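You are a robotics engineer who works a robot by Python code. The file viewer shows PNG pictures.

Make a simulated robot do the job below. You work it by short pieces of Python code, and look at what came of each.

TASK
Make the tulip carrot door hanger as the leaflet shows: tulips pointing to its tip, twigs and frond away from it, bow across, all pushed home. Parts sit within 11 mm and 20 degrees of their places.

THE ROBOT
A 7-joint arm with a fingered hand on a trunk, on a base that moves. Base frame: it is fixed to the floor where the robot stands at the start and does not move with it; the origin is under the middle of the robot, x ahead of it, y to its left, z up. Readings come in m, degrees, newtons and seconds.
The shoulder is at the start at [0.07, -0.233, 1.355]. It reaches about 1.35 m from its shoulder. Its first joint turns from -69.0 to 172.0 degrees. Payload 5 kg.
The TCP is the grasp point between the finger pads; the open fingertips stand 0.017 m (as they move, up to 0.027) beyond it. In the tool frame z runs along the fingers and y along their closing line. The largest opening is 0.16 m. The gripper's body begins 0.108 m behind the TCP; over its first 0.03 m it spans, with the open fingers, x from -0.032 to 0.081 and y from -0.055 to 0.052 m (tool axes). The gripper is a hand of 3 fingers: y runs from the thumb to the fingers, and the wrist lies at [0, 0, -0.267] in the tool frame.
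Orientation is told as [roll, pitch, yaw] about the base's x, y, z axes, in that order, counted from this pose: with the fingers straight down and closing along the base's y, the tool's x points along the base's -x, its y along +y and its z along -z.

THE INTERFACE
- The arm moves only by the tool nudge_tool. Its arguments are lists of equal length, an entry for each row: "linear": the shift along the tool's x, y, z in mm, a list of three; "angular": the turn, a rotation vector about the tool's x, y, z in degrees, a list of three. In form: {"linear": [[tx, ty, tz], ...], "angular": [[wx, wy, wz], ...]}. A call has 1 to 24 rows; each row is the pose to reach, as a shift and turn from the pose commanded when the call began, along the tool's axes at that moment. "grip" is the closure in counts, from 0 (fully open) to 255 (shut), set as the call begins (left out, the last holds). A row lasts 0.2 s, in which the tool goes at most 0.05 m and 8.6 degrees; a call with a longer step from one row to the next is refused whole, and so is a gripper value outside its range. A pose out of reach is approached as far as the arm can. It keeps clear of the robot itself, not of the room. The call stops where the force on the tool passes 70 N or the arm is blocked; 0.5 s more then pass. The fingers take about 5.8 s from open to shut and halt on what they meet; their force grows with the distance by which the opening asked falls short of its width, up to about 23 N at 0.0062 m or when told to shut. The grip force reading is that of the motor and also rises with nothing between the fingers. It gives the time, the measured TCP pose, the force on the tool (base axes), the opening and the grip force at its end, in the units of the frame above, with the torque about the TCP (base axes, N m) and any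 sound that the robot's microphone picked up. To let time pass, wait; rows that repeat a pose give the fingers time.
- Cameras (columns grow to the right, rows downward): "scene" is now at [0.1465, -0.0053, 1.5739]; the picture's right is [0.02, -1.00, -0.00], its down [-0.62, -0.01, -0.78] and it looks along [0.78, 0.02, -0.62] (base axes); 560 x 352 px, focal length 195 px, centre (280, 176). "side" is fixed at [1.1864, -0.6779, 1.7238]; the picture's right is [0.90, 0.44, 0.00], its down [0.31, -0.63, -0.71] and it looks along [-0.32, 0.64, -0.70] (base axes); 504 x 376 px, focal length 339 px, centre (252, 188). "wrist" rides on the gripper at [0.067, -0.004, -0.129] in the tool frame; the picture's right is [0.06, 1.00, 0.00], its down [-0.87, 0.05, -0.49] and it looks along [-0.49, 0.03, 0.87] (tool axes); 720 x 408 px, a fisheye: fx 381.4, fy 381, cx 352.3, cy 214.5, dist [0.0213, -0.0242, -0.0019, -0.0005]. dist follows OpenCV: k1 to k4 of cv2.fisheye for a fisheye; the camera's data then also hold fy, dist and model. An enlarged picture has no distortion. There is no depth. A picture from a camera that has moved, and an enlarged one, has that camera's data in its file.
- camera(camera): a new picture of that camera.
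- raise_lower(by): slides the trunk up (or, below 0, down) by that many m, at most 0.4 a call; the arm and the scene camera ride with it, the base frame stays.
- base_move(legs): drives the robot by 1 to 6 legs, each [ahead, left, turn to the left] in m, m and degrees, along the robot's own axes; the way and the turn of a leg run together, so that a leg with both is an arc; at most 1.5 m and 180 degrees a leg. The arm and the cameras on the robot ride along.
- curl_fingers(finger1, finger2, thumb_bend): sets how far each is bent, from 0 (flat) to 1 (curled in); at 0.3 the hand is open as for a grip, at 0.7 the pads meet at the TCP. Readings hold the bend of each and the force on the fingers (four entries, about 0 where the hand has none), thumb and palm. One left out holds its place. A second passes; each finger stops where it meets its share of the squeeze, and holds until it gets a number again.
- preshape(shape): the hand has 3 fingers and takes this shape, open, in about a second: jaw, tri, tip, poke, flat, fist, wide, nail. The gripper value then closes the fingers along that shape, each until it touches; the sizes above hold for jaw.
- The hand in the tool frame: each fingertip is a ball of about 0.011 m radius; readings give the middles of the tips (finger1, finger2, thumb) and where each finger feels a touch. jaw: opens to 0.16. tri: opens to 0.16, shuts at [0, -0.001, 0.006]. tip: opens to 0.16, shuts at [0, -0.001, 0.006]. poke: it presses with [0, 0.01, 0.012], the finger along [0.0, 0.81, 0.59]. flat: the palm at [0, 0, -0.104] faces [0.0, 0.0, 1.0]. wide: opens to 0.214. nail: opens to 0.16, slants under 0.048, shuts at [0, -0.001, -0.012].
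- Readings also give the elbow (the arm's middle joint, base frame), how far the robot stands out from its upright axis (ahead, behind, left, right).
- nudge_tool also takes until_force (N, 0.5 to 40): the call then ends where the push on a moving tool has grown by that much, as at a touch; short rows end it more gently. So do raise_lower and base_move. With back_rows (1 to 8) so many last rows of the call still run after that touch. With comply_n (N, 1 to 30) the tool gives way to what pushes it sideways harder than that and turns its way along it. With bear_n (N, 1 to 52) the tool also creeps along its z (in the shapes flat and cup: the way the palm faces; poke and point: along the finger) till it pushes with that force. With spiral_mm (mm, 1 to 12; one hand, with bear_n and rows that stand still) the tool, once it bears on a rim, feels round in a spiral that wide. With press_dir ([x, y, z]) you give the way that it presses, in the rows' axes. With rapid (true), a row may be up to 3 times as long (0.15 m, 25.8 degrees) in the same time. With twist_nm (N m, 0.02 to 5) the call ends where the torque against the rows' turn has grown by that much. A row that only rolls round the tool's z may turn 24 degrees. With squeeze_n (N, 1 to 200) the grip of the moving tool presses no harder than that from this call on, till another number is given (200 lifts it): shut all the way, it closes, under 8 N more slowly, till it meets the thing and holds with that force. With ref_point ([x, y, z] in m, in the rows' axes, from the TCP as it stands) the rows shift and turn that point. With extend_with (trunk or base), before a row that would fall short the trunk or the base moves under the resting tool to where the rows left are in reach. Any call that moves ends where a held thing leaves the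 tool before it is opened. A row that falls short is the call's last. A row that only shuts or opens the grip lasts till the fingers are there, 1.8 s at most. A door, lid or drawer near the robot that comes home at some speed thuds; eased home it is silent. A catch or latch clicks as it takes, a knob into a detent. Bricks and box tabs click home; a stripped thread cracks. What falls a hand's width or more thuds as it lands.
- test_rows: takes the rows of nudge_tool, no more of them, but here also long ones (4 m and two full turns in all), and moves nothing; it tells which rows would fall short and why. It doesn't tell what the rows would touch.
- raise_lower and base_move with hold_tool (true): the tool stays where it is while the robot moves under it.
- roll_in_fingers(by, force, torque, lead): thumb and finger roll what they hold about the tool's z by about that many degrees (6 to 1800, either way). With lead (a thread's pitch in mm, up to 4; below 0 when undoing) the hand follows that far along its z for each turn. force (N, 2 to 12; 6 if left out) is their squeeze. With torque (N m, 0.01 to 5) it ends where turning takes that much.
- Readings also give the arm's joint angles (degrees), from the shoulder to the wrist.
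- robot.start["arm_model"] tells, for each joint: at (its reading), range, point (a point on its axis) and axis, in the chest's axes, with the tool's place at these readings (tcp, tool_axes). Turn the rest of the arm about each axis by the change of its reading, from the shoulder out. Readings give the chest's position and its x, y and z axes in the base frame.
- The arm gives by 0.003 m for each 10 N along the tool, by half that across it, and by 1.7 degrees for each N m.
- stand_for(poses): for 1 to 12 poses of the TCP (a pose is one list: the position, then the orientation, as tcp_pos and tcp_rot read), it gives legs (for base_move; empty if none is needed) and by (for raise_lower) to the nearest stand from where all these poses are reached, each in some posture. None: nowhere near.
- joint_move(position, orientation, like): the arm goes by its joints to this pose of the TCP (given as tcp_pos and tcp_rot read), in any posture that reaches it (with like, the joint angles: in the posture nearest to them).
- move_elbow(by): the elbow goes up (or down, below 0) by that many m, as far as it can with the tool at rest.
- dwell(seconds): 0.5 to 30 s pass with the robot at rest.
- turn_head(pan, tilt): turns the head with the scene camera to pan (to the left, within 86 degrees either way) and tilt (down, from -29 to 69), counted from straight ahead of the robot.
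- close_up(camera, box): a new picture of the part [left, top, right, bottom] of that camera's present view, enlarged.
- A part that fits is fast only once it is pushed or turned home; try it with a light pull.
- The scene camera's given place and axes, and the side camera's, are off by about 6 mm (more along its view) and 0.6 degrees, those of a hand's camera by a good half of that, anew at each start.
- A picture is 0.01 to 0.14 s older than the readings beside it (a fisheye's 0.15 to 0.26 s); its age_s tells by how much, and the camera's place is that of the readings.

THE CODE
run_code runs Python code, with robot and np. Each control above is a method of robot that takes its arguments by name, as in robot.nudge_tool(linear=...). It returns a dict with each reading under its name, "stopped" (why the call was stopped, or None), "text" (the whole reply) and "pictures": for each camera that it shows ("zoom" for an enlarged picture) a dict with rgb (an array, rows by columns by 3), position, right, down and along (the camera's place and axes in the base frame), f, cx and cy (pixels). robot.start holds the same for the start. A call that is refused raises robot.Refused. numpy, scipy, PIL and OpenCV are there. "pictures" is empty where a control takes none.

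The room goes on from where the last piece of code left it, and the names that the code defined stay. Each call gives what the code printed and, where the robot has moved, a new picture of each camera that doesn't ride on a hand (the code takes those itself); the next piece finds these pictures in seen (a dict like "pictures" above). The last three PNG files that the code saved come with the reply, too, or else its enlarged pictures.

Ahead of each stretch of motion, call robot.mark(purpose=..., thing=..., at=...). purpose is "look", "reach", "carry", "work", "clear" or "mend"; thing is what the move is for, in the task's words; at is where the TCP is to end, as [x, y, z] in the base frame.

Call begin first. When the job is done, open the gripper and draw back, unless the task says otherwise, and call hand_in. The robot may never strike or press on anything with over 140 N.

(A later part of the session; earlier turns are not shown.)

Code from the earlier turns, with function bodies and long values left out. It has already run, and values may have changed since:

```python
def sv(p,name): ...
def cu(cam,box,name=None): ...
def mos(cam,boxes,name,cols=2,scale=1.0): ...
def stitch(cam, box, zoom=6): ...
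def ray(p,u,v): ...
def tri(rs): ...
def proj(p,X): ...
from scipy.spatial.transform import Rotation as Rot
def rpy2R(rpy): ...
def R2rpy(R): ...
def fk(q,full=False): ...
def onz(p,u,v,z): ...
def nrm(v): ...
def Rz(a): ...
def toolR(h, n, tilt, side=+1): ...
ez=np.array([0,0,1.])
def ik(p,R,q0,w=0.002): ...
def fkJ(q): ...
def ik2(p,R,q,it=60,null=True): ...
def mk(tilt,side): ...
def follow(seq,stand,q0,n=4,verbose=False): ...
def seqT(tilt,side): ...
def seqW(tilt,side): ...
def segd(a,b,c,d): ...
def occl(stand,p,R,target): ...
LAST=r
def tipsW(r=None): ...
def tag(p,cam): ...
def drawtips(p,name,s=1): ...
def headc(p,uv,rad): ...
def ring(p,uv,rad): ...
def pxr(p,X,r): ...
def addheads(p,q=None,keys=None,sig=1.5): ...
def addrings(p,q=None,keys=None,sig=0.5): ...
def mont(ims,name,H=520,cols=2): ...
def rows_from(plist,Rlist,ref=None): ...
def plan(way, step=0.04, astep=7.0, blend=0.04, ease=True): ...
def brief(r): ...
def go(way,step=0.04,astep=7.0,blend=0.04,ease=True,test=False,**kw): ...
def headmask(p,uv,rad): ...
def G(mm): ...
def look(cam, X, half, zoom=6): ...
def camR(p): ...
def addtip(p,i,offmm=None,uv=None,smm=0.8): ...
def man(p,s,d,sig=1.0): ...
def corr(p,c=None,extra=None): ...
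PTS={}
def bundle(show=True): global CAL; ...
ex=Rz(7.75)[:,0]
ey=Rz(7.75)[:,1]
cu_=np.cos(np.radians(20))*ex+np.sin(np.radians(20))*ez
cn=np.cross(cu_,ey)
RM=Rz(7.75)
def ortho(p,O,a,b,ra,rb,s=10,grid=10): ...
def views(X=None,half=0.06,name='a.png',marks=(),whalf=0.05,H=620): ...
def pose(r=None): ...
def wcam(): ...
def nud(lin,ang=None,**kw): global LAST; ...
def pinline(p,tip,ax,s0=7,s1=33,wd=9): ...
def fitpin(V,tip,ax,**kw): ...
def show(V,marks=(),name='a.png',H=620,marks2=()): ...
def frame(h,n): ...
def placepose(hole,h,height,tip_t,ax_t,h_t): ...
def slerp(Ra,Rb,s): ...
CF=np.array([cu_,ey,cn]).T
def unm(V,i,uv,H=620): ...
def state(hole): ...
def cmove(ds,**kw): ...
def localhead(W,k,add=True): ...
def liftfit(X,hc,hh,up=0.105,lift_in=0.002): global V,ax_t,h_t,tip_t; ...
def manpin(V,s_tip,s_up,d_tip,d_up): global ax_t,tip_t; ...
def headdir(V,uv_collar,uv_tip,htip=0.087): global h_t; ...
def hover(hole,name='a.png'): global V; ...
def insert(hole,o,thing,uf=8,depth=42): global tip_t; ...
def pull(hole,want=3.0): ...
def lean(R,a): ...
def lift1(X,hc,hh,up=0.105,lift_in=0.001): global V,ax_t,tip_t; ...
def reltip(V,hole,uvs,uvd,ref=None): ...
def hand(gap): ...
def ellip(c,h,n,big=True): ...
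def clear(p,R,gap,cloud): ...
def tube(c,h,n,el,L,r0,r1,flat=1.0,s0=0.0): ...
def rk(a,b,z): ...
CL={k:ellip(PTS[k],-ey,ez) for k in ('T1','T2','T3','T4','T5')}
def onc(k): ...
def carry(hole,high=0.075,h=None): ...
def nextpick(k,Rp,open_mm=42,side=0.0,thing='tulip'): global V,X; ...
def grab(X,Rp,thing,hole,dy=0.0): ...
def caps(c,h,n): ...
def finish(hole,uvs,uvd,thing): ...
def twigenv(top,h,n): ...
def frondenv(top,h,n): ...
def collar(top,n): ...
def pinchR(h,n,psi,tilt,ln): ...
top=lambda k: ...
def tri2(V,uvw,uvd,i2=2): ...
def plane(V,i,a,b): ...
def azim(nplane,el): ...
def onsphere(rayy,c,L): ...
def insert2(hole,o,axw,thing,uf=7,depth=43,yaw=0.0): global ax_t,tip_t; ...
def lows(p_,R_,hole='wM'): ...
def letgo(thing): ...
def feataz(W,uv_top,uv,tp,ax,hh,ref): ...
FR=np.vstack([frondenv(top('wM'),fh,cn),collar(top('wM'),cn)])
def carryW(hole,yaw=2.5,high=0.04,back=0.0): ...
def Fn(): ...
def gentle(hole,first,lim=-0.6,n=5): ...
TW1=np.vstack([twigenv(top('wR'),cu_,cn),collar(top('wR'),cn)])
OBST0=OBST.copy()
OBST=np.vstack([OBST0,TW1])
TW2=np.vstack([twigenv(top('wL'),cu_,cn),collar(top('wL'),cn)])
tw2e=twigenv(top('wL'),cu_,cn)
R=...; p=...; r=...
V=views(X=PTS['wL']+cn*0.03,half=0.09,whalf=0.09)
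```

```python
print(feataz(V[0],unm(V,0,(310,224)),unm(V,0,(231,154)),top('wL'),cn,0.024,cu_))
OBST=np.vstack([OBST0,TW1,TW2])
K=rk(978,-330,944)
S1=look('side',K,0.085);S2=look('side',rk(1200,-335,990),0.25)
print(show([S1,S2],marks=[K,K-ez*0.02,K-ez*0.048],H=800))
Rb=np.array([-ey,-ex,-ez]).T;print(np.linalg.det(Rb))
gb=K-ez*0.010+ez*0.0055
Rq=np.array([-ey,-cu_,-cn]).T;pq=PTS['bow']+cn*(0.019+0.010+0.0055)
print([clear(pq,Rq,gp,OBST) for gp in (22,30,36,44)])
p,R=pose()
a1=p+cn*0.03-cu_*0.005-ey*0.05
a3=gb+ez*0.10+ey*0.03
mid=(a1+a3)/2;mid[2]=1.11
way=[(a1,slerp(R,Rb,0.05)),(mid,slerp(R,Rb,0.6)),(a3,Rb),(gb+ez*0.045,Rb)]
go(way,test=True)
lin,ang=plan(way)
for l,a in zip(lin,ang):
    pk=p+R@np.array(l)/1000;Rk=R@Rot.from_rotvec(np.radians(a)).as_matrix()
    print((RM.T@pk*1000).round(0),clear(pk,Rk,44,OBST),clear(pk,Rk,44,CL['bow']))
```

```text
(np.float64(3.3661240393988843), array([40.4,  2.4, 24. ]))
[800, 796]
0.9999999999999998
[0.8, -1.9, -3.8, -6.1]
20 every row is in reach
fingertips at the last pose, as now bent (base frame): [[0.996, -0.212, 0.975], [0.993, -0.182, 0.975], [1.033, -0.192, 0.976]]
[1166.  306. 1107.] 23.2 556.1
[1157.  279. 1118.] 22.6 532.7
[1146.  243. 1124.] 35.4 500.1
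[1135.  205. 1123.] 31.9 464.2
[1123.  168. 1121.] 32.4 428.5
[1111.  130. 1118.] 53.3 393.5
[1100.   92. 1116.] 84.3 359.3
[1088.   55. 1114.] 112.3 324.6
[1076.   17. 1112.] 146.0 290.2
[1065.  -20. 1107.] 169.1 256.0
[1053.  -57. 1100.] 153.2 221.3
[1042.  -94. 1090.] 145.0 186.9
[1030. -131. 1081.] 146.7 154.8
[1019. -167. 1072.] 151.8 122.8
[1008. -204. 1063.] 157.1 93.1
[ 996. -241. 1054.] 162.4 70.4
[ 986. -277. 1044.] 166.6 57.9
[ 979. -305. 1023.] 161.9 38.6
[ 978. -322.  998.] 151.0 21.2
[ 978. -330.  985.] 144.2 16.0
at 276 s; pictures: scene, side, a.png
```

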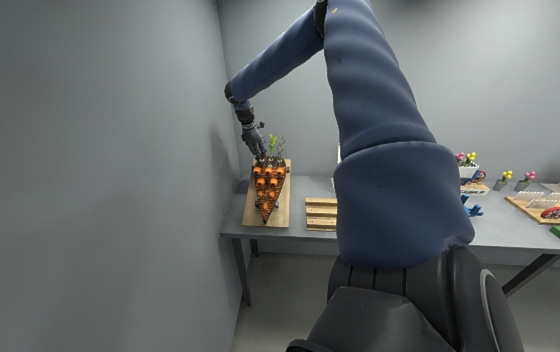

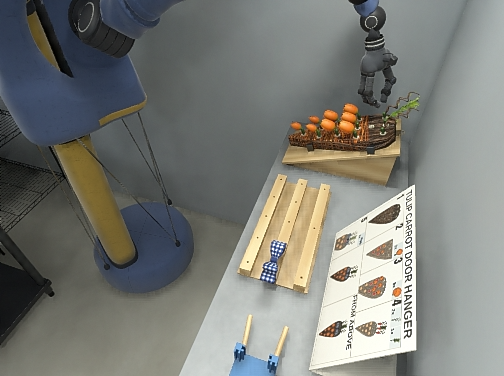

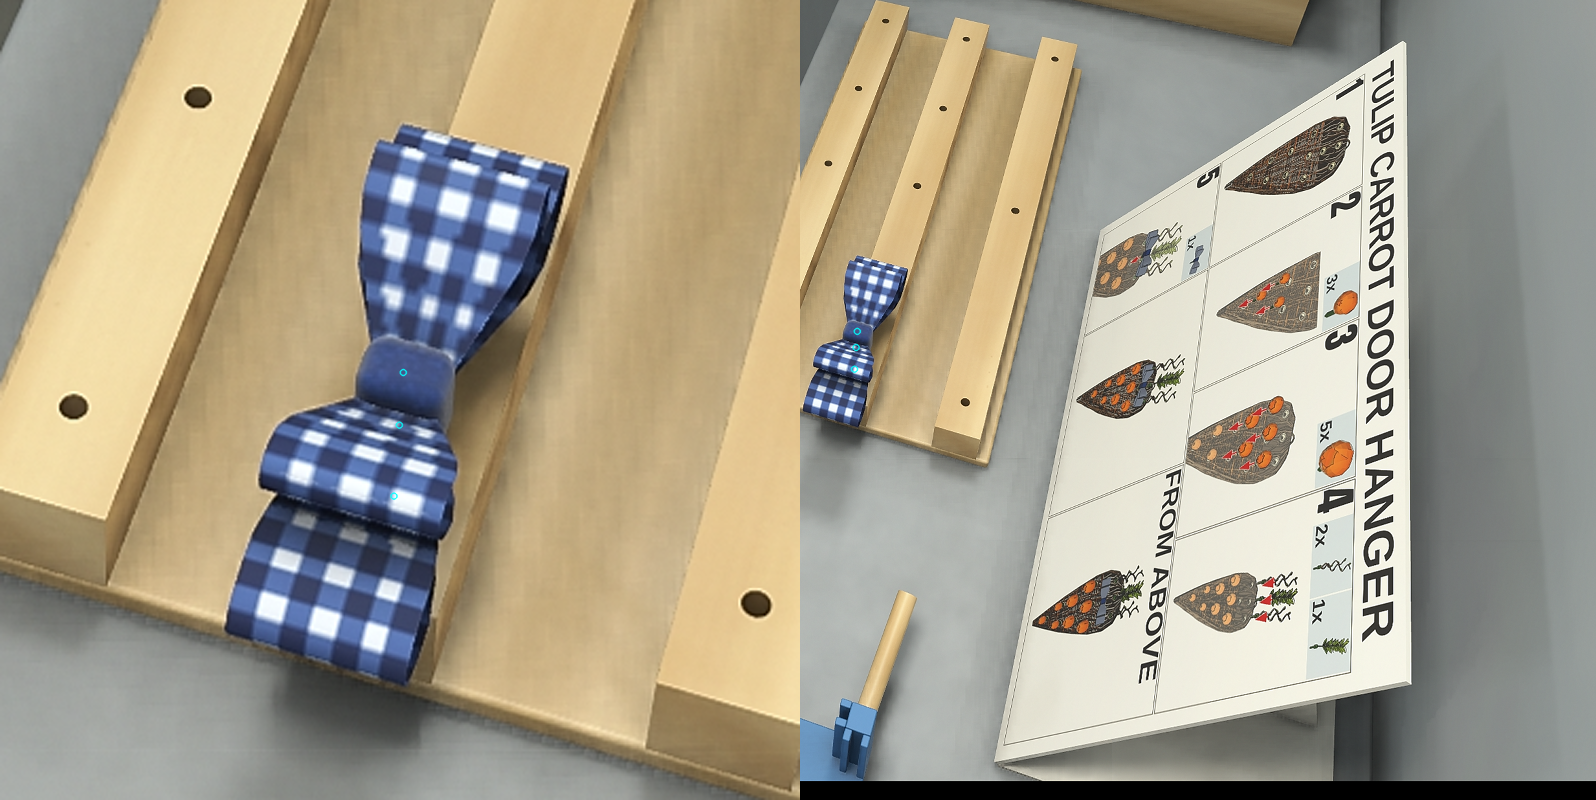

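```python
def worst(p,R,gap,cloud):
    S=hand(gap);C=S[:,:3]@R.T+p;D=np.linalg.norm(C[:,None]-cloud[None],axis=2)-S[:,3:]
    i,j=np.unravel_index(D.argmin(),D.shape);return round(D.min()*1000,1),(S[i]*1000).round(0),(CF.T@(cloud[j]-PTS['bow'])*1000).round(0)
print(worst(pq,Rq,22,OBST))
O=(OBST0-PTS['bow'])@CF*1000
m=(abs(O[:,1])<25)&(O[:,0]<0)&(O[:,0]>-150)
for u0 in range(-130,-30,8):
    mm=m&(O[:,0]>=u0)&(O[:,0]<u0+8)
    if mm.any(): print(u0,O[mm,2].min().round(),O[mm,2].max().round(),O[mm,1].min().round(),O[mm,1].max().round())
kc=PTS['bow']+cn*0.029
for ln in (0,-5,-10,-15,-20,-25):
    Rl=lean(Rq,ln);pl=kc-Rl@np.array([0,0,0.0055])
    print(ln,[worst(pl,Rl,gp,OBST) for gp in (22,32)],clear(pl,Rl,32,FR))
S1=look('side',PTS['bow']+cn*0.03,0.11)
S=hand(22);C=S[:,:3]@Rq.T+pq
show([S1],marks=list(OBST0[m][::3]),marks2=list(C),H=900)
```

```text
(np.float64(0.8), array([-15.,  43., -19.,  11.]), array([-50.,   7.,  49.]))
-106 41.0 52.0 -10.0 9.0
-98 32.0 66.0 -15.0 16.0
-90 27.0 66.0 -18.0 18.0
-82 22.0 66.0 -19.0 19.0
-74 19.0 63.0 -19.0 20.0
-66 19.0 60.0 -19.0 20.0
-58 22.0 56.0 -17.0 18.0
-50 29.0 50.0 -12.0 11.0
0 [(np.float64(0.8), array([-15.,  43., -19.,  11.]), array([-50.,   7.,  49.])), (np.float64(-2.6), array([ 15.,  45., -13.,  10.]), array([-51., -14.,  43.]))] 6.4
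-5 [(np.float64(2.6), array([-15.,  41., -13.,  10.]), array([-48.,   6.,  48.])), (np.float64(0.2), array([-15.,  45., -13.,  10.]), array([-48.,   6.,  48.]))] 4.3
-10 [(np.float64(5.2), array([-15.,  41., -13.,  10.]), array([-48.,   6.,  48.])), (np.float64(2.8), array([-15.,  45., -13.,  10.]), array([-50.,   7.,  49.]))] 4.0
-15 [(np.float64(7.1), array([  0., -27.,  -4.,  11.]), array([42.,  0., 19.])), (np.float64(2.9), array([  0., -32.,  -4.,  11.]), array([42.,  0., 19.]))] 2.9
-20 [(np.float64(3.8), array([  0., -52., -44.,  13.]), array([75., -4., 44.])), (np.float64(0.9), array([  0., -32.,  -4.,  11.]), array([42.,  0., 19.]))] 0.9
-25 [(np.float64(-2.7), array([  0., -59., -54.,  14.]), array([85.,  3., 49.])), (np.float64(-4.5), array([  0., -61., -54.,  14.]), array([85.,  3., 49.]))] -4.5
at 276 s; pictures: a.png
```

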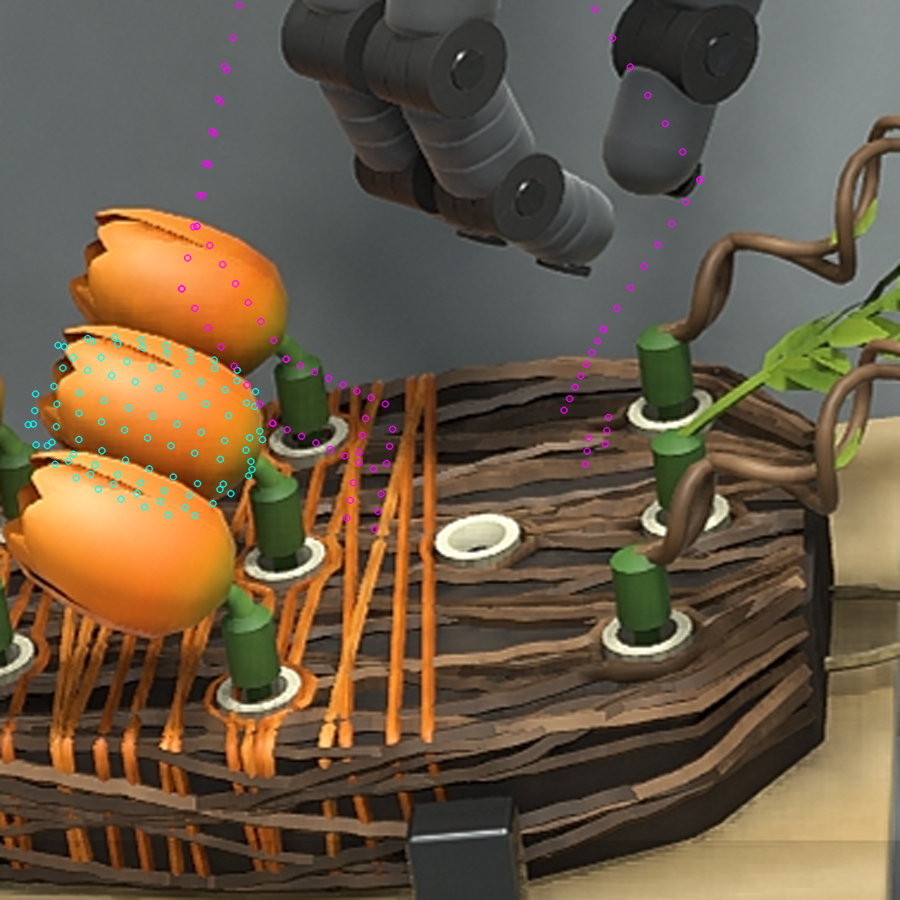

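```python
Rb=lean(np.array([-ey,-ex,-ez]).T,-9)
gb=K-ez*0.009-Rb@np.array([0,0,0.0055])
p,R=pose()
a1=p+cn*0.03-cu_*0.005-ey*0.05
a3=gb+ez*0.10+ey*0.025
mid=(a1+a3)/2;mid[2]=1.11
way=[(a1,slerp(R,Rb,0.05)),(mid,slerp(R,Rb,0.6)),(a3,Rb),(gb+ez*0.04,Rb)]
go(way,test=True)
lin,ang=plan(way);cl=[]
for l,a in zip(lin,ang):
    pk=p+R@np.array(l)/1000;Rk=R@Rot.from_rotvec(np.radians(a)).as_matrix()
    cl.append((clear(pk,Rk,42,OBST),clear(pk,Rk,42,CL['bow'])))
print(np.min(cl,0));assert np.min(cl)>8
robot.mark(purpose='reach',thing='bow',at=gb.tolist())
go(way,grip=G(42))
V=views(X=K,half=0.085,whalf=0.07,marks=[K,K-ez*0.02,K-ez*0.048])
```

```text
20 every row is in reach
fingertips at the last pose, as now bent (base frame): [[0.996, -0.212, 0.974], [0.993, -0.182, 0.974], [1.033, -0.191, 0.969]]
[22.9 16.4]
clock 281.0; tcp_pos [1.0148, -0.1939, 0.9783]; tcp_rot [9.0, -0.3, 97.9]; wrist_force [-0.4, 1.1, -0.4]; moment [-0.01, -0.02, -0.03]; finger_gap 0.0413; grip_force 0.0; finger forces [0.0, 0.0, 0.0, 0.1, 0.1, 0.1]; fingertips [[0.0157, 0.0314, 0.007], [-0.0151, 0.0308, 0.0065], [0.0005, -0.0325, 0.0048]]; joint angles [29.7, 123.4, -78.6, 97.0, -50.6, 29.3, -50.6] | stopped None ["joints allow a turn about the tool's z of: [230.0, -170.0]"]
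   err mm [-0.5  0.6 -2.6] deg [0.3 0.  0.1]
at 281 s; pictures: scene, side, a.png
```

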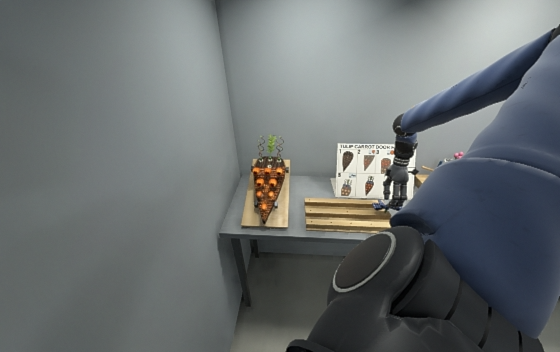

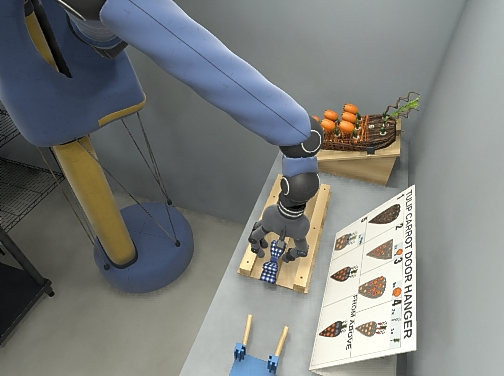

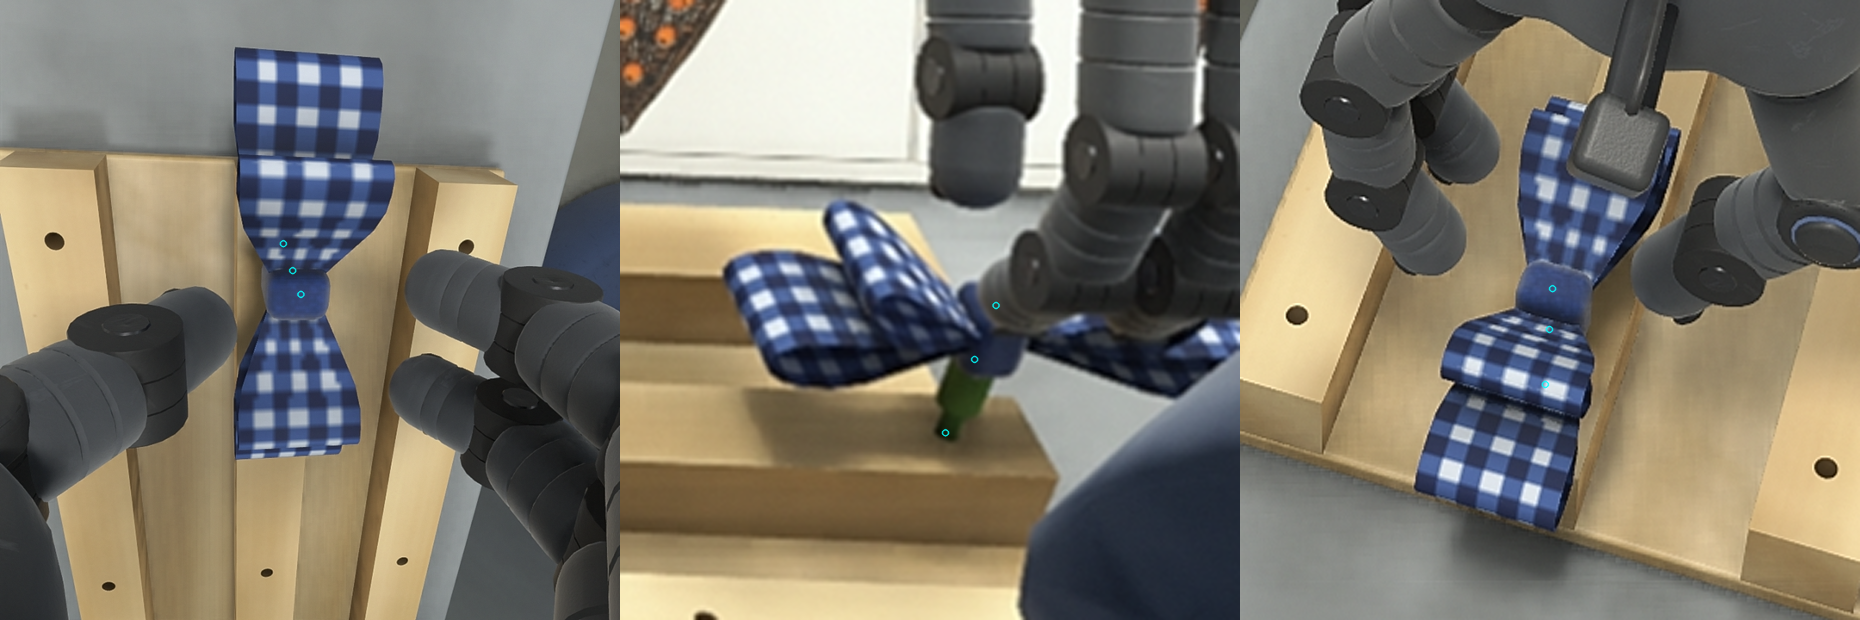

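```python
V=[look('wrist',K,0.03),look('scene',K-ez*0.015,0.04),look('side',K,0.03)]
box=[K+ex*a*0.011+ey*b*0.009-ez*c for a in(-1,1) for b in (-1,1) for c in (0,0.02)]
print(show(V,marks=[K,K-ez*0.02,K-ez*0.048],marks2=box))
```

```text
[620, 620, 648]
at 281 s; pictures: a.png
```

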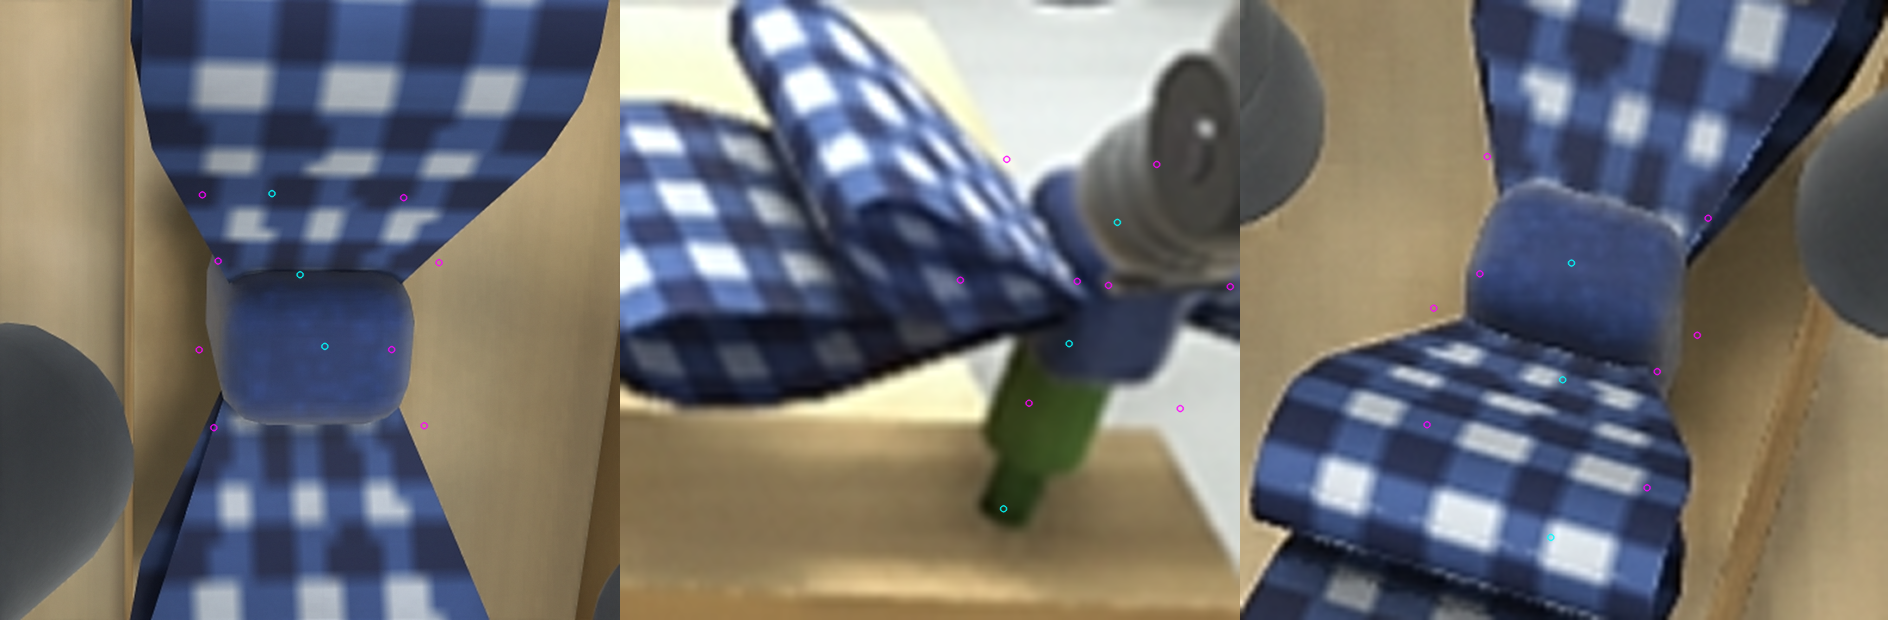

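```python
KC=rk(978.6,-330,935)
gb=KC-Rb@np.array([0,0,0.0055])
robot.mark(purpose='reach',thing='bow',at=gb.tolist())
r=go([(gb,Rb)],step=0.009,until_force=3,grip=G(36))
if not r['stopped']:
    r=nud([[0,0,0]],grip=255,squeeze_n=12)
V=views(X=KC,half=0.07,whalf=0.06,marks=[K,K-ez*0.02,K-ez*0.048])
```

```text
clock 283.2; tcp_pos [1.0173, -0.1943, 0.9386]; tcp_rot [9.0, -0.3, 97.9]; wrist_force [0.4, 0.4, 0.5]; moment [0.01, -0.01, -0.03]; finger_gap 0.035; grip_force 0.1; finger forces [0.0, 0.1, 0.0, 0.1, 0.0, 0.0]; fingertips [[0.0146, 0.0279, 0.0067], [-0.0144, 0.0283, 0.0064], [0.0002, -0.0293, 0.0045]]; joint angles [30.0, 120.6, -81.0, 95.9, -48.3, 27.5, -49.8] | stopped None ["joints allow a turn about the tool's z of: [230.0, -170.0]"]
   err mm [ 1.5  0.8 -1.7] deg [0.3 0.  0.1]
clock 285.2; tcp_pos [1.0155, -0.1935, 0.9388]; tcp_rot [8.9, -0.3, 97.9]; wrist_force [1.1, -0.2, 0.2]; moment [-0.02, -0.03, 0.0]; finger_gap 0.0171; grip_force 12.1; finger forces [5.3, 5.1, 0.0, 0.1, 10.9, 0.1]; fingertips [[0.0155, 0.0193, 0.0062], [-0.0145, 0.0191, 0.0057], [0.0006, -0.0197, 0.0041]]; joint angles [30.1, 120.7, -81.0, 96.0, -48.2, 27.5, -49.8] | stopped None ['mean force: [-0.57, -0.18, 0.12]', 'touch: [[0.018, 0.0115, 0.0043], [-0.018, 0.0109, 0.0045], [0.0002, -0.0106, 0.005]]', "joints allow a turn about the tool's z of: [230.0, -170.0]"]
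at 285 s; pictures: scene, side, a.png
```

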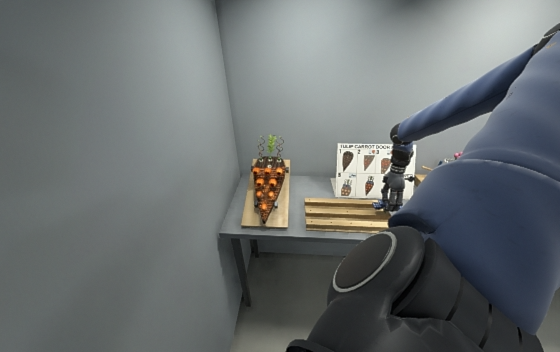

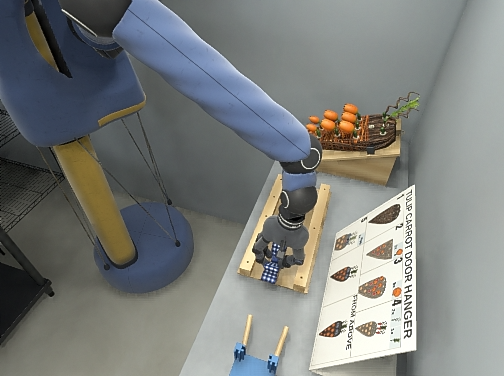

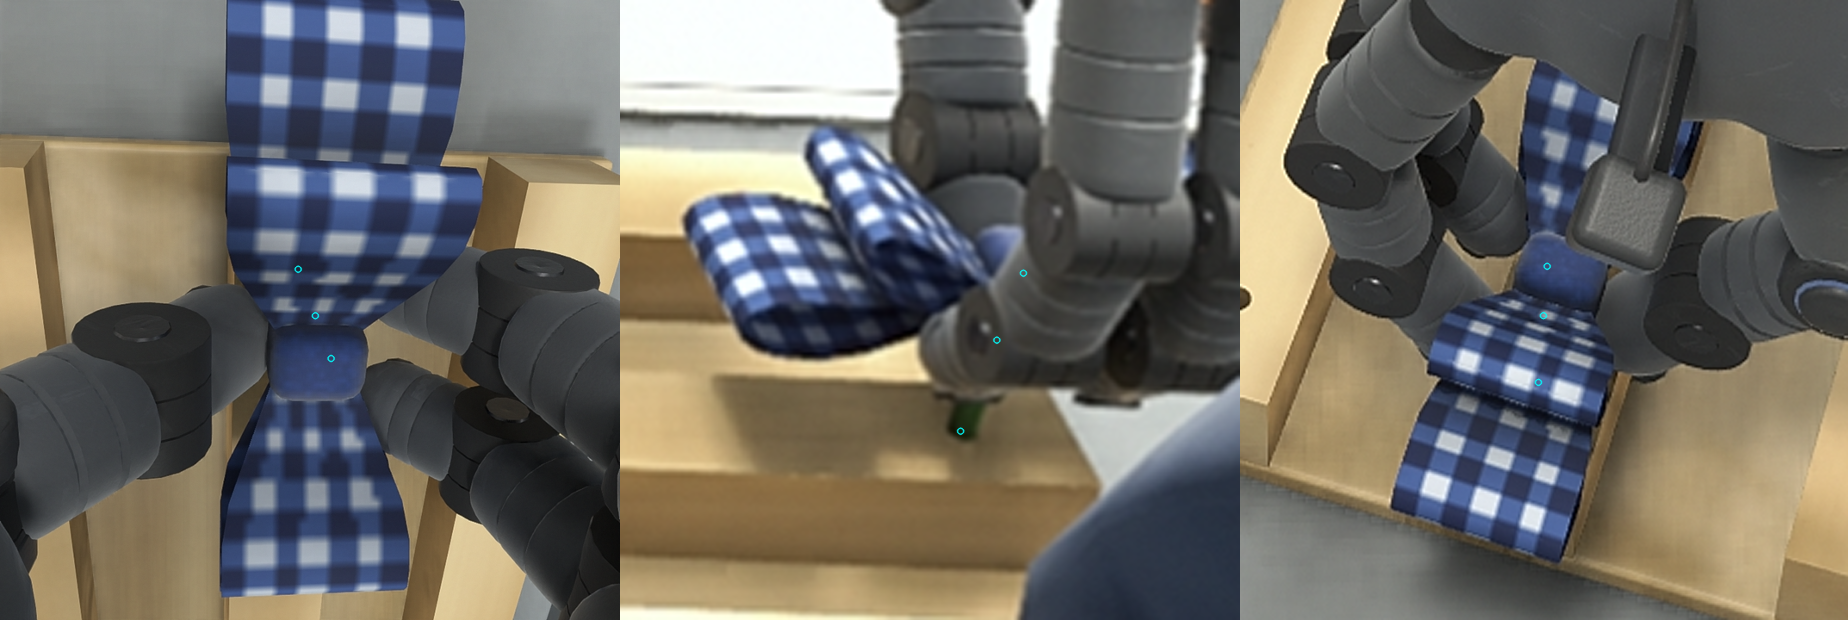

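```python
p,R=pose()
tip_t=R.T@(rk(978.6,-330,867.7)-p);ax_t=R.T@ez
robot.mark(purpose='carry',thing='bow',at=(PTS['bow']+cn*0.034).tolist())
r=go([(p+ez*0.035+ex*0.001,R),(p+ez*0.10+ex*0.001,R)],step=0.02,blend=0)
p,R=pose();tip=p+R@tip_t
V=views(X=tip+ez*0.04,half=0.08,whalf=0.07,marks=[tip,tip+ez*0.0565,tip+ez*0.076])
```

```text
clock 287.6; tcp_pos [1.0161, -0.1941, 1.0391]; tcp_rot [9.0, -0.2, 97.5]; wrist_force [0.7, -0.6, -0.4]; moment [0.05, 0.0, -0.01]; finger_gap 0.0171; grip_force 12.4; finger forces [5.3, 5.1, 0.0, 0.0, 11.0, 0.0]; fingertips [[0.0152, 0.0177, 0.0057], [-0.0145, 0.0191, 0.0057], [0.0006, -0.0197, 0.0041]]; joint angles [28.1, 127.4, -74.4, 97.5, -53.9, 32.9, -51.4] | stopped None ['touch: [[0.0181, 0.0107, 0.0041], [-0.0182, 0.0118, 0.0042], [0.0006, -0.0114, 0.0064]]', "joints allow a turn about the tool's z of: [230.0, -170.0]"]
   err mm [-0.6 -0.1 -1.1] deg [-0.2  0.1 -0.4]
at 288 s; pictures: scene, side, a.png
```

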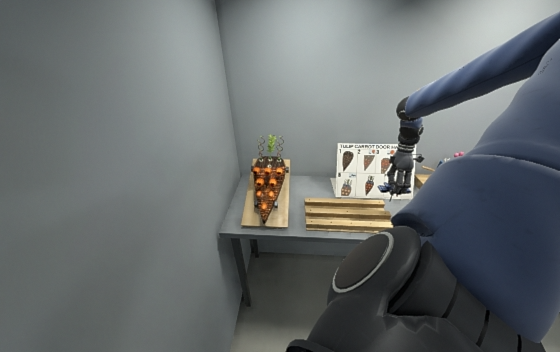

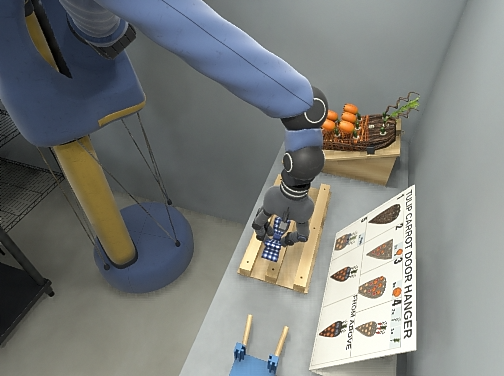

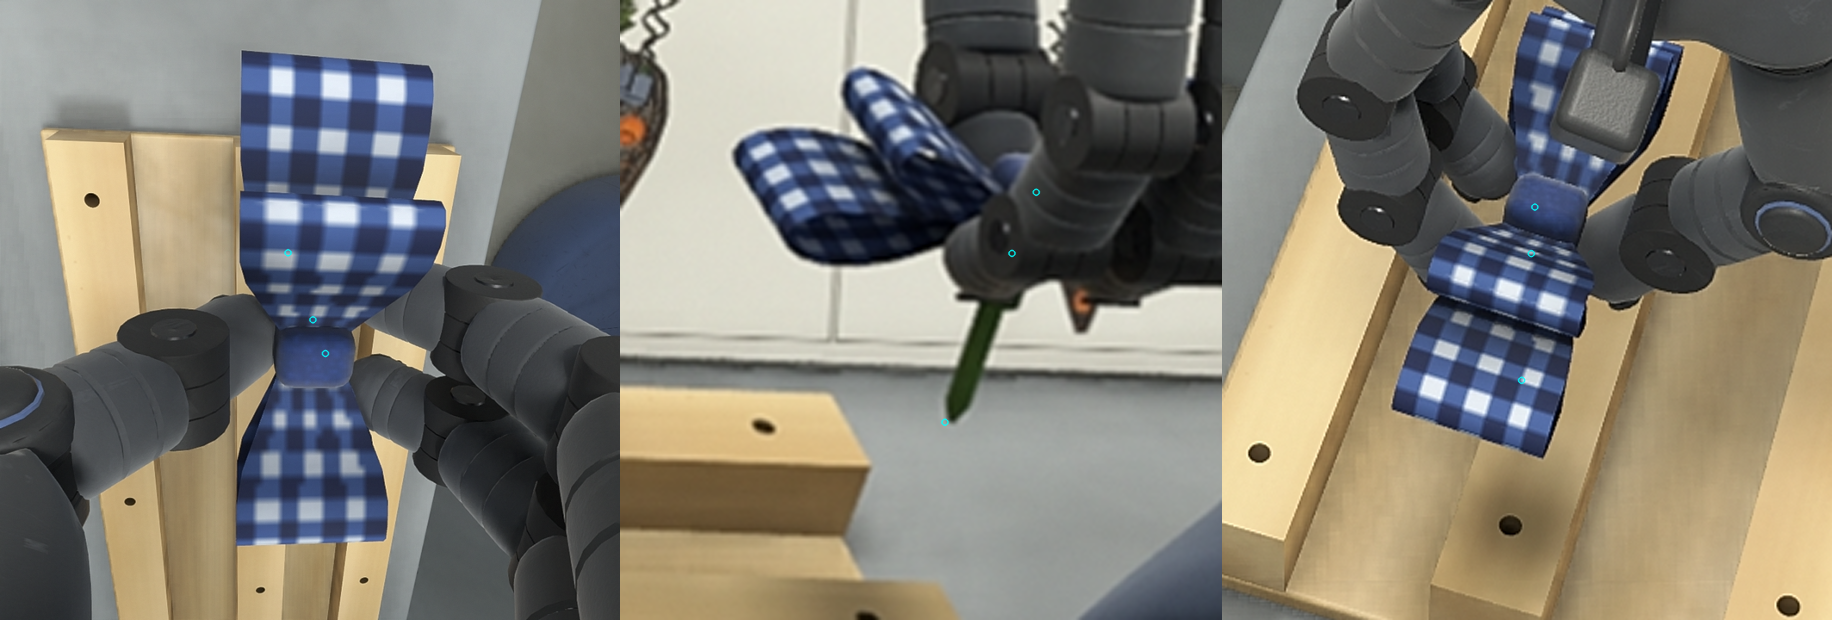

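```python
p,R=pose()
kt=tri2(V,(316,357),(1549,203))
c1=tri2(V,(241,51),(1543,457));c2=tri2(V,(431,66),(1393,408))
c3=tri2(V,(240,192),(1579,337));c4=tri2(V,(444,203),(1428,283))
print(np.degrees(RM.T@nrm(c1-c2)),np.degrees(RM.T@nrm(c3-c4)))
o_,d_=ray(corr(V[1]),*unm(V,1,(950,424)))
npl=plane(V,1,(958,405),(988,315))
wdir=nrm(nrm(c1-c2)+nrm(c3-c4));ax=nrm(np.cross(npl,wdir));ax*=np.sign(ax[2]);print('axis',np.degrees(RM.T@ax))
b=d_@(kt-o_);L=0.076
for sg in (-1,1):
    x=o_+d_*(b+sg*np.sqrt(max(0,b*b-((kt-o_)@(kt-o_)-L*L))));print(np.degrees(RM.T@nrm(kt-x)))
```

```text
[ 983.1 -333.7 1050.5] [0.3, 0.3]
[ 999.5 -394.8 1033.9] [0.3, 0.3]
[ 961.2 -394.7 1037.2] [1.0, 1.0]
[1000.7 -371.1 1051.7] [0.5, 0.5]
[ 962.8 -372.5 1059.8] [1.0, 1.0]
[57.0823 -0.1858 -4.9377] [ 55.9918   1.9566 -11.9956]
axis [ 8.5153 -2.4374 56.607 ]
[ 39.6597 -24.9114  33.0051]
[13.3226 -7.946  55.1559]
at 288 s; pictures: none, as the robot has not moved
```

```python
p,R=pose()
ax=nrm(ez+ex*np.radians(5.5)-ey*np.radians(2));tip=kt-ax*0.077
tip_t=R.T@(tip-p);ax_t=R.T@ax;h_t=R.T@(-ey);print(tip_t,ax_t)
pq,Rq=placepose('bow',-ey,0.011,tip_t,ax_t,h_t)
v2=pq+cn*0.035-ey*0.10;v1=p+(v2-p)*0.25;v1[2]=p[2]+0.04
way=[(v1,slerp(R,Rq,0.2)),(v2,slerp(R,Rq,0.9)),(pq+cn*0.022,Rq),(pq,Rq)]
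lin,ang=plan(way,step=0.036,astep=6.5,blend=0.02);t=robot.test_rows(linear=lin,angular=ang)['text'];print(len(lin),t[:200]);assert t.startswith('every row')
def bowcloud(tip,ax,w):
    F=frame(w,ax);P_=[[a,b*np.interp(abs(a),[8,28],[10,20]),c] for a in np.linspace(-68,68,18) for b in (-1,0,1) for c in (62,75)]+[[0,0,c] for c in np.linspace(0,56,8)]
    return tip+np.array(P_)@F.T/1000
cl=[]
for l,a in zip(lin,ang):
    pk=p+R@np.array(l)/1000;Rk=R@Rot.from_rotvec(np.radians(a)).as_matrix()
    own=bowcloud(pk+Rk@tip_t,Rk@ax_t,Rk@h_t)
    cl.append((clear(pk,Rk,18,OBST),round(float(np.linalg.norm(own[:,None]-OBST[None,::2],axis=2).min()*1000))))
    print((CF.T@(pk+Rk@tip_t-PTS['bow'])*1000).round(),cl[-1])
assert np.min(cl)>8
robot.mark(purpose='carry',thing='bow',at=(pq-cn*0.0485).tolist())
go(way,step=0.036,astep=6.5,blend=0.02);hover('bow')
```

```text
[ 0.0024 -0.0054  0.0643] [ 0.0308  0.0602 -0.9977]
20 every row is in reach
fingertips at the last pose, as now bent (base frame): [[1.079, 0.388, 1.094], [1.074, 0.417, 1.093], [1.113, 0.407, 1.105]]
[-193. -568.   10.] (162.1, 183)
[-182. -542.   15.] (161.0, 179)
[-168. -511.   21.] (159.5, 175)
[-154. -479.   27.] (158.1, 171)
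[-141. -447.   31.] (155.6, 165)
[-128. -415.   33.] (151.7, 158)
[-115. -382.   34.] (147.9, 150)
[-102. -350.   35.] (145.9, 146)
[ -89. -317.   36.] (150.7, 150)
[ -76. -284.   38.] (159.8, 151)
[ -63. -252.   39.] (154.1, 123)
[ -50. -219.   40.] (124.2, 97)
[ -37. -186.   42.] (95.5, 74)
[ -24. -154.   43.] (71.9, 59)
[ -11. -121.   45.] (57.1, 61)
[ -3. -88.  44.] (51.2, 51)
[ -2. -54.  40.] (48.6, 43)
[ -1. -19.  35.] (44.5, 49)
[-0. -1. 24.] (35.9, 42)
[ 0. -0. 11.] (27.0, 37)
clock 292.6; tcp_pos [1.0921, 0.4036, 1.1013]; tcp_rot [-16.4, 1.4, 96.8]; wrist_force [-0.2, 0.3, -0.3]; moment [-0.03, -0.02, 0.01]; finger_gap 0.0172; grip_force 12.4; finger forces [5.3, 5.2, 0.0, 0.0, 10.9, 0.0]; fingertips [[0.0152, 0.0177, 0.0057], [-0.0145, 0.0191, 0.0057], [0.0006, -0.0197, 0.0041]]; joint angles [-30.4, 124.9, 9.8, 96.9, -60.2, 9.6, -7.2] | stopped None ['touch: [[0.0177, 0.011, 0.0041], [-0.0183, 0.011, 0.0034], [0.0001, -0.0106, 0.0057]]', "joints allow a turn about the tool's z of: [180.0, -180.0]"]
   err mm [-1.2  0.5 -3.3] deg [ 0.1  0.2 -0. ]
   tip rel [-2.4  0.8  8.3] F(u,l,n) [-0.3  0.3 -0.2] M [-0.03 -0.02  0.02]
at 293 s; pictures: scene, side, a.png
```

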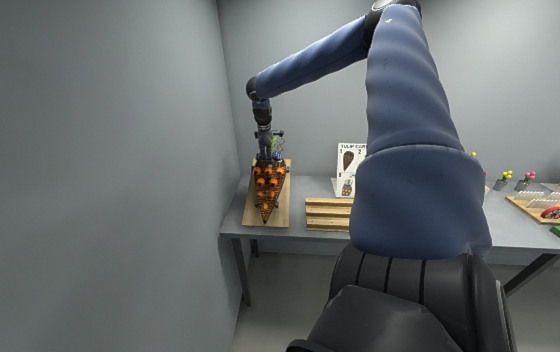

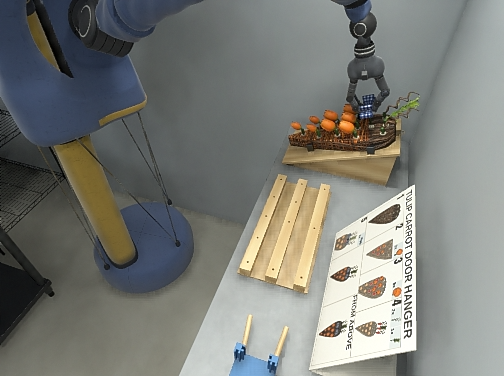

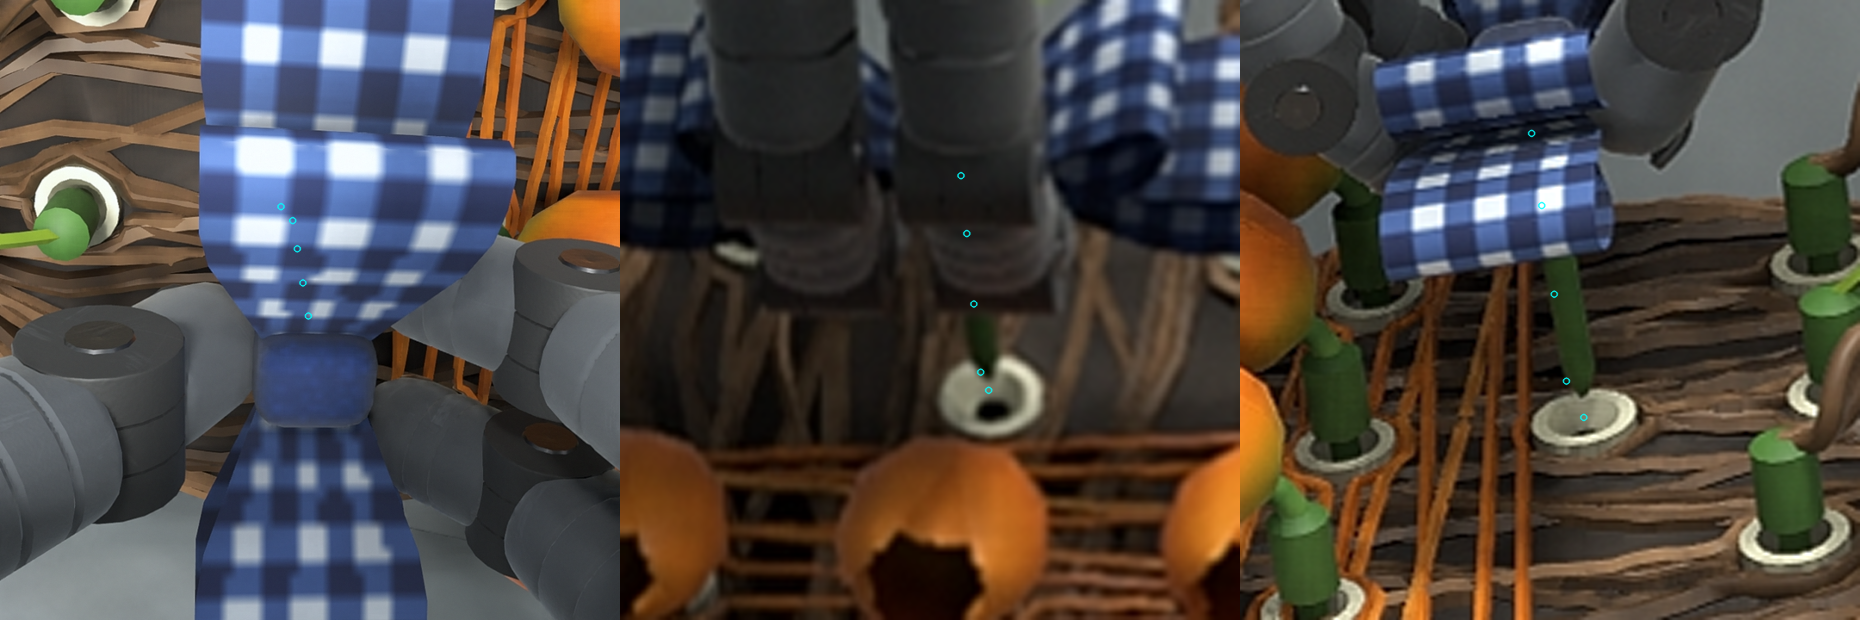

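```python
o=reltip(V,'bow',(989,381),(1583,398))
ns=np.array([plane(V,1,(980,320),(987,365)),plane(V,2,(1560,262),(1579,372))])
d=nrm(np.cross(*ns));d*=np.sign(d[2]);print(np.degrees(CF.T@d))
p,R=pose();xt=PTS['bow']+CF@o/1000
kt2=p+R@(tip_t+ax_t*0.077);print('via knot',np.degrees(CF.T@nrm(kt2-xt)),np.linalg.norm(kt2-xt))
for dd in (d,nrm(kt2-xt)):
    tt=R.T@(xt-p);aa=R.T@dd
    pq,Rq=placepose('bow',-ey,-0.0375,tt,aa,h_t);print(tt,aa,(CF.T@(pq-PTS['bow'])*1000).round(1))
    col=np.vstack([OBST,collar(top('uM'),cn),collar(top('wM'),cn)])
    print([worst(pq,Rq,gp,col) for gp in (17,22,26)],lows(pq,Rq,'bow'))
```

```text
tip rel [0.3 0.2 4.1] [0.2, 0.2]
[-1.6337  1.6034 57.25  ]
via knot [-1.7144  0.3122 57.2693] 0.08124855570614166
[ 0.0028 -0.0084  0.0683] [ 0.0006  0.0924 -0.9957] [-2.   2.9 31.3]
[(np.float64(0.7), array([ 15.,  41., -19.,  11.]), array([-48.,  -5.,  48.])), (np.float64(-0.9), array([ 15.,  41., -13.,  10.]), array([-48.,  -5.,  48.])), (np.float64(-1.9), array([ 15.,  42., -13.,  10.]), array([-48.,  -5.,  48.]))] [15.9, 15.9, 14.1]
[ 0.0028 -0.0084  0.0683] [ 0.0231  0.0936 -0.9953] [-1.9  4.4 31.2]
[(np.float64(-0.3), array([ 15.,  38., -13.,  10.]), array([-48.,  -5.,  48.])), (np.float64(-2.1), array([ 15.,  41., -13.,  10.]), array([-48.,  -5.,  48.])), (np.float64(-3.3), array([ 15.,  42., -13.,  10.]), array([-48.,  -5.,  48.]))] [16.0, 15.3, 13.9]
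at 293 s; pictures: none, as the robot has not moved
```

```python
kn=tri2(V,(588,262),(1300,105));print('knuckle tool',(R.T@(kn-p)*1000).round(1),'carrot',(CF.T@(kn-PTS['bow'])*1000).round(1))
def onl(uv,l=0):
    o_,d_=ray(corr(V[2]),*unm(V,2,uv));x=o_+d_*((PTS['bow']+ey*l/1000-o_)@ey)/(d_@ey);return (CF.T@(x-PTS['bow'])*1000).round(1)
print('tulip edge',onl((1314,285)),onl((1308,255)),onl((1290,225)),onl((1260,202)))
print('knuckle',onl((1300,105),-22),onl((1245,105),-22),onl((1355,105),-22))
W=[look('side',PTS['bow']+cn*0.06-cu_*0.03,0.06),look('wrist',PTS['bow']+cn*0.045-cu_*0.045,0.05)]
S=hand(17);C=S[:,:3]@R.T+p
print(show(W,marks=list(OBST0[m][::2]),marks2=list(C),H=850))
```

```text
[1097.7  230.5 1103. ] [0.1, 0.1]
knuckle tool [ 24.2  36.9 -11.8] carrot [-39.9 -18.6  87.5]
tulip edge [-46.7   0.   37.3] [-46.8  -0.   44.2] [-49.2  -0.   51.4] [-54.1   0.   57.3]
knuckle [-39.4 -22.   89.4] [-49.4 -22.   91. ] [-29.4 -22.   87.8]
[850, 850]
at 293 s; pictures: a.png
```

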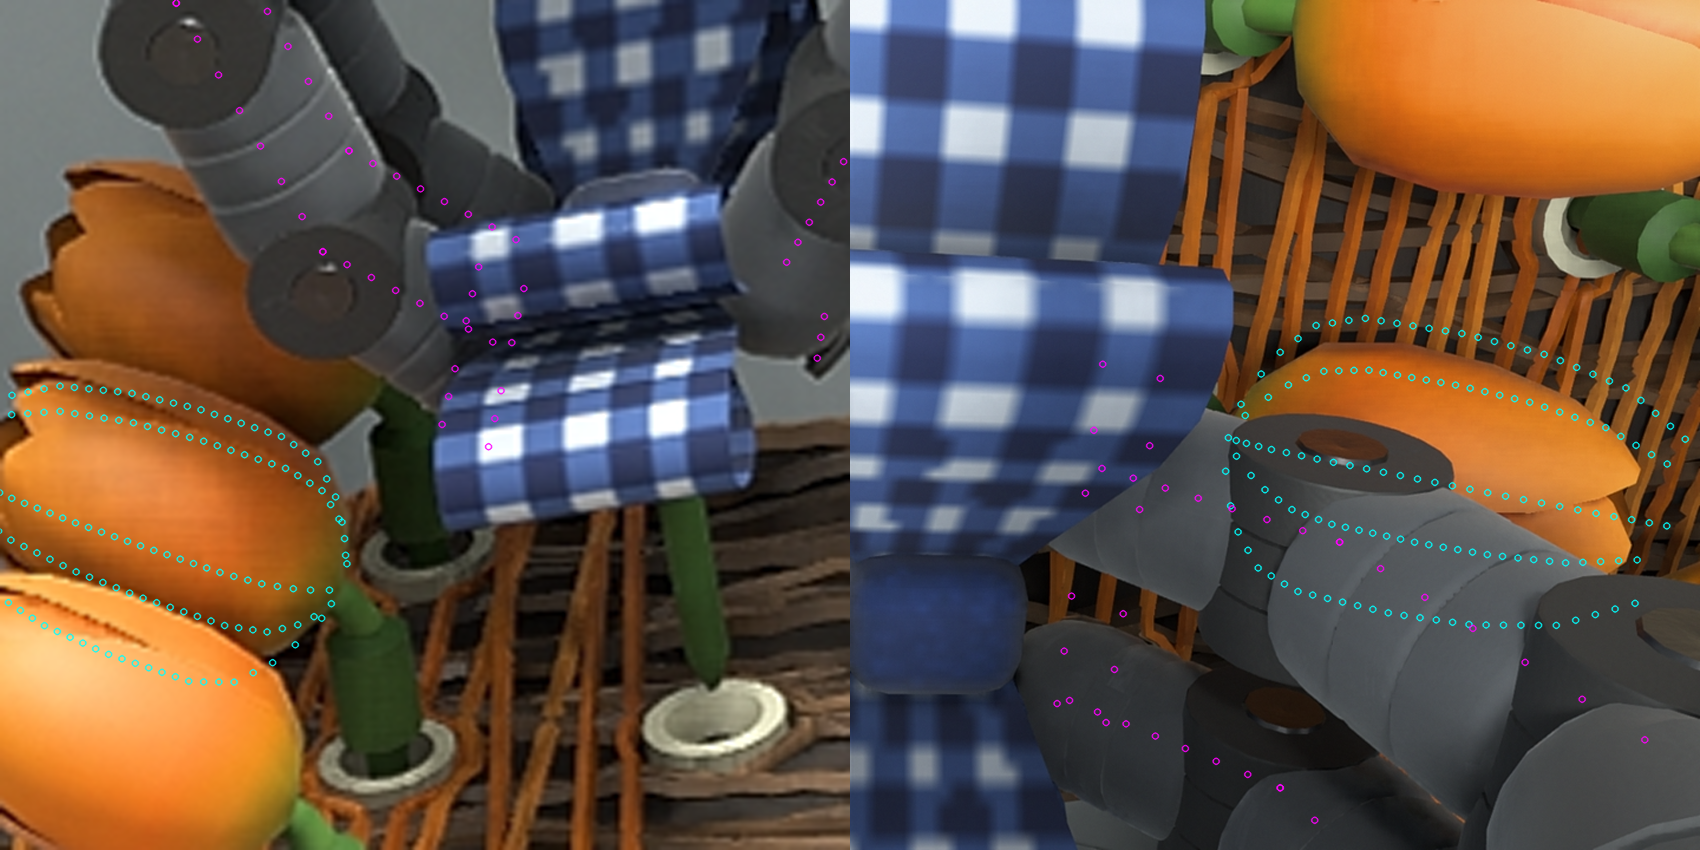

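```python
axw=nrm(CF@np.array([np.radians(-1.7-1.2),np.radians(0.9),1]))
ok,s=insert2('bow',np.array([0.3,0.2,4.1]),axw,'bow',uf=6,depth=42,yaw=0.0);print(ok)
V=views(X=PTS['bow']+cn*0.03,half=0.07,whalf=0.06)
```

```text
turn [0.9 2.9 0. ]
clock 295.9; tcp_pos [1.1105, 0.4044, 1.0664]; tcp_rot [-13.6, 0.7, 97.4]; wrist_force [-2.9, -2.5, 2.0]; moment [-0.04, 0.03, 0.02]; finger_gap 0.0178; grip_force 12.1; finger forces [5.9, 6.8, 0.0, 0.0, 9.8, 0.1]; fingertips [[0.0147, 0.0192, 0.0069], [-0.0145, 0.0191, 0.0057], [0.0002, -0.0206, 0.0038]]; joint angles [-35.0, 124.1, 10.3, 92.9, -57.2, 12.0, -9.8] | stopped stopped in row 13: the force on the tool changed by as much as was asked; the commanded pose now lies on the row's line, as far along as the tool got ['touch: [[0.018, 0.0123, 0.0047], [-0.0177, 0.012, 0.0046], [-0.0002, -0.0096, 0.0048]]', "joints allow a turn about the tool's z of: [190.0, -180.0]", 'heard: snap', "stopped in row 13: the force on the tool changed by as much as was asked; the commanded pose now lies on the row's line, as far along as the tool got"]
   tip rel [  1.7  -1.7 -35.9] F(u,l,n) [-2.3 -2.1  3. ] M [-0.03  0.04  0.03]
True
at 296 s; pictures: scene, side, a.png
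```

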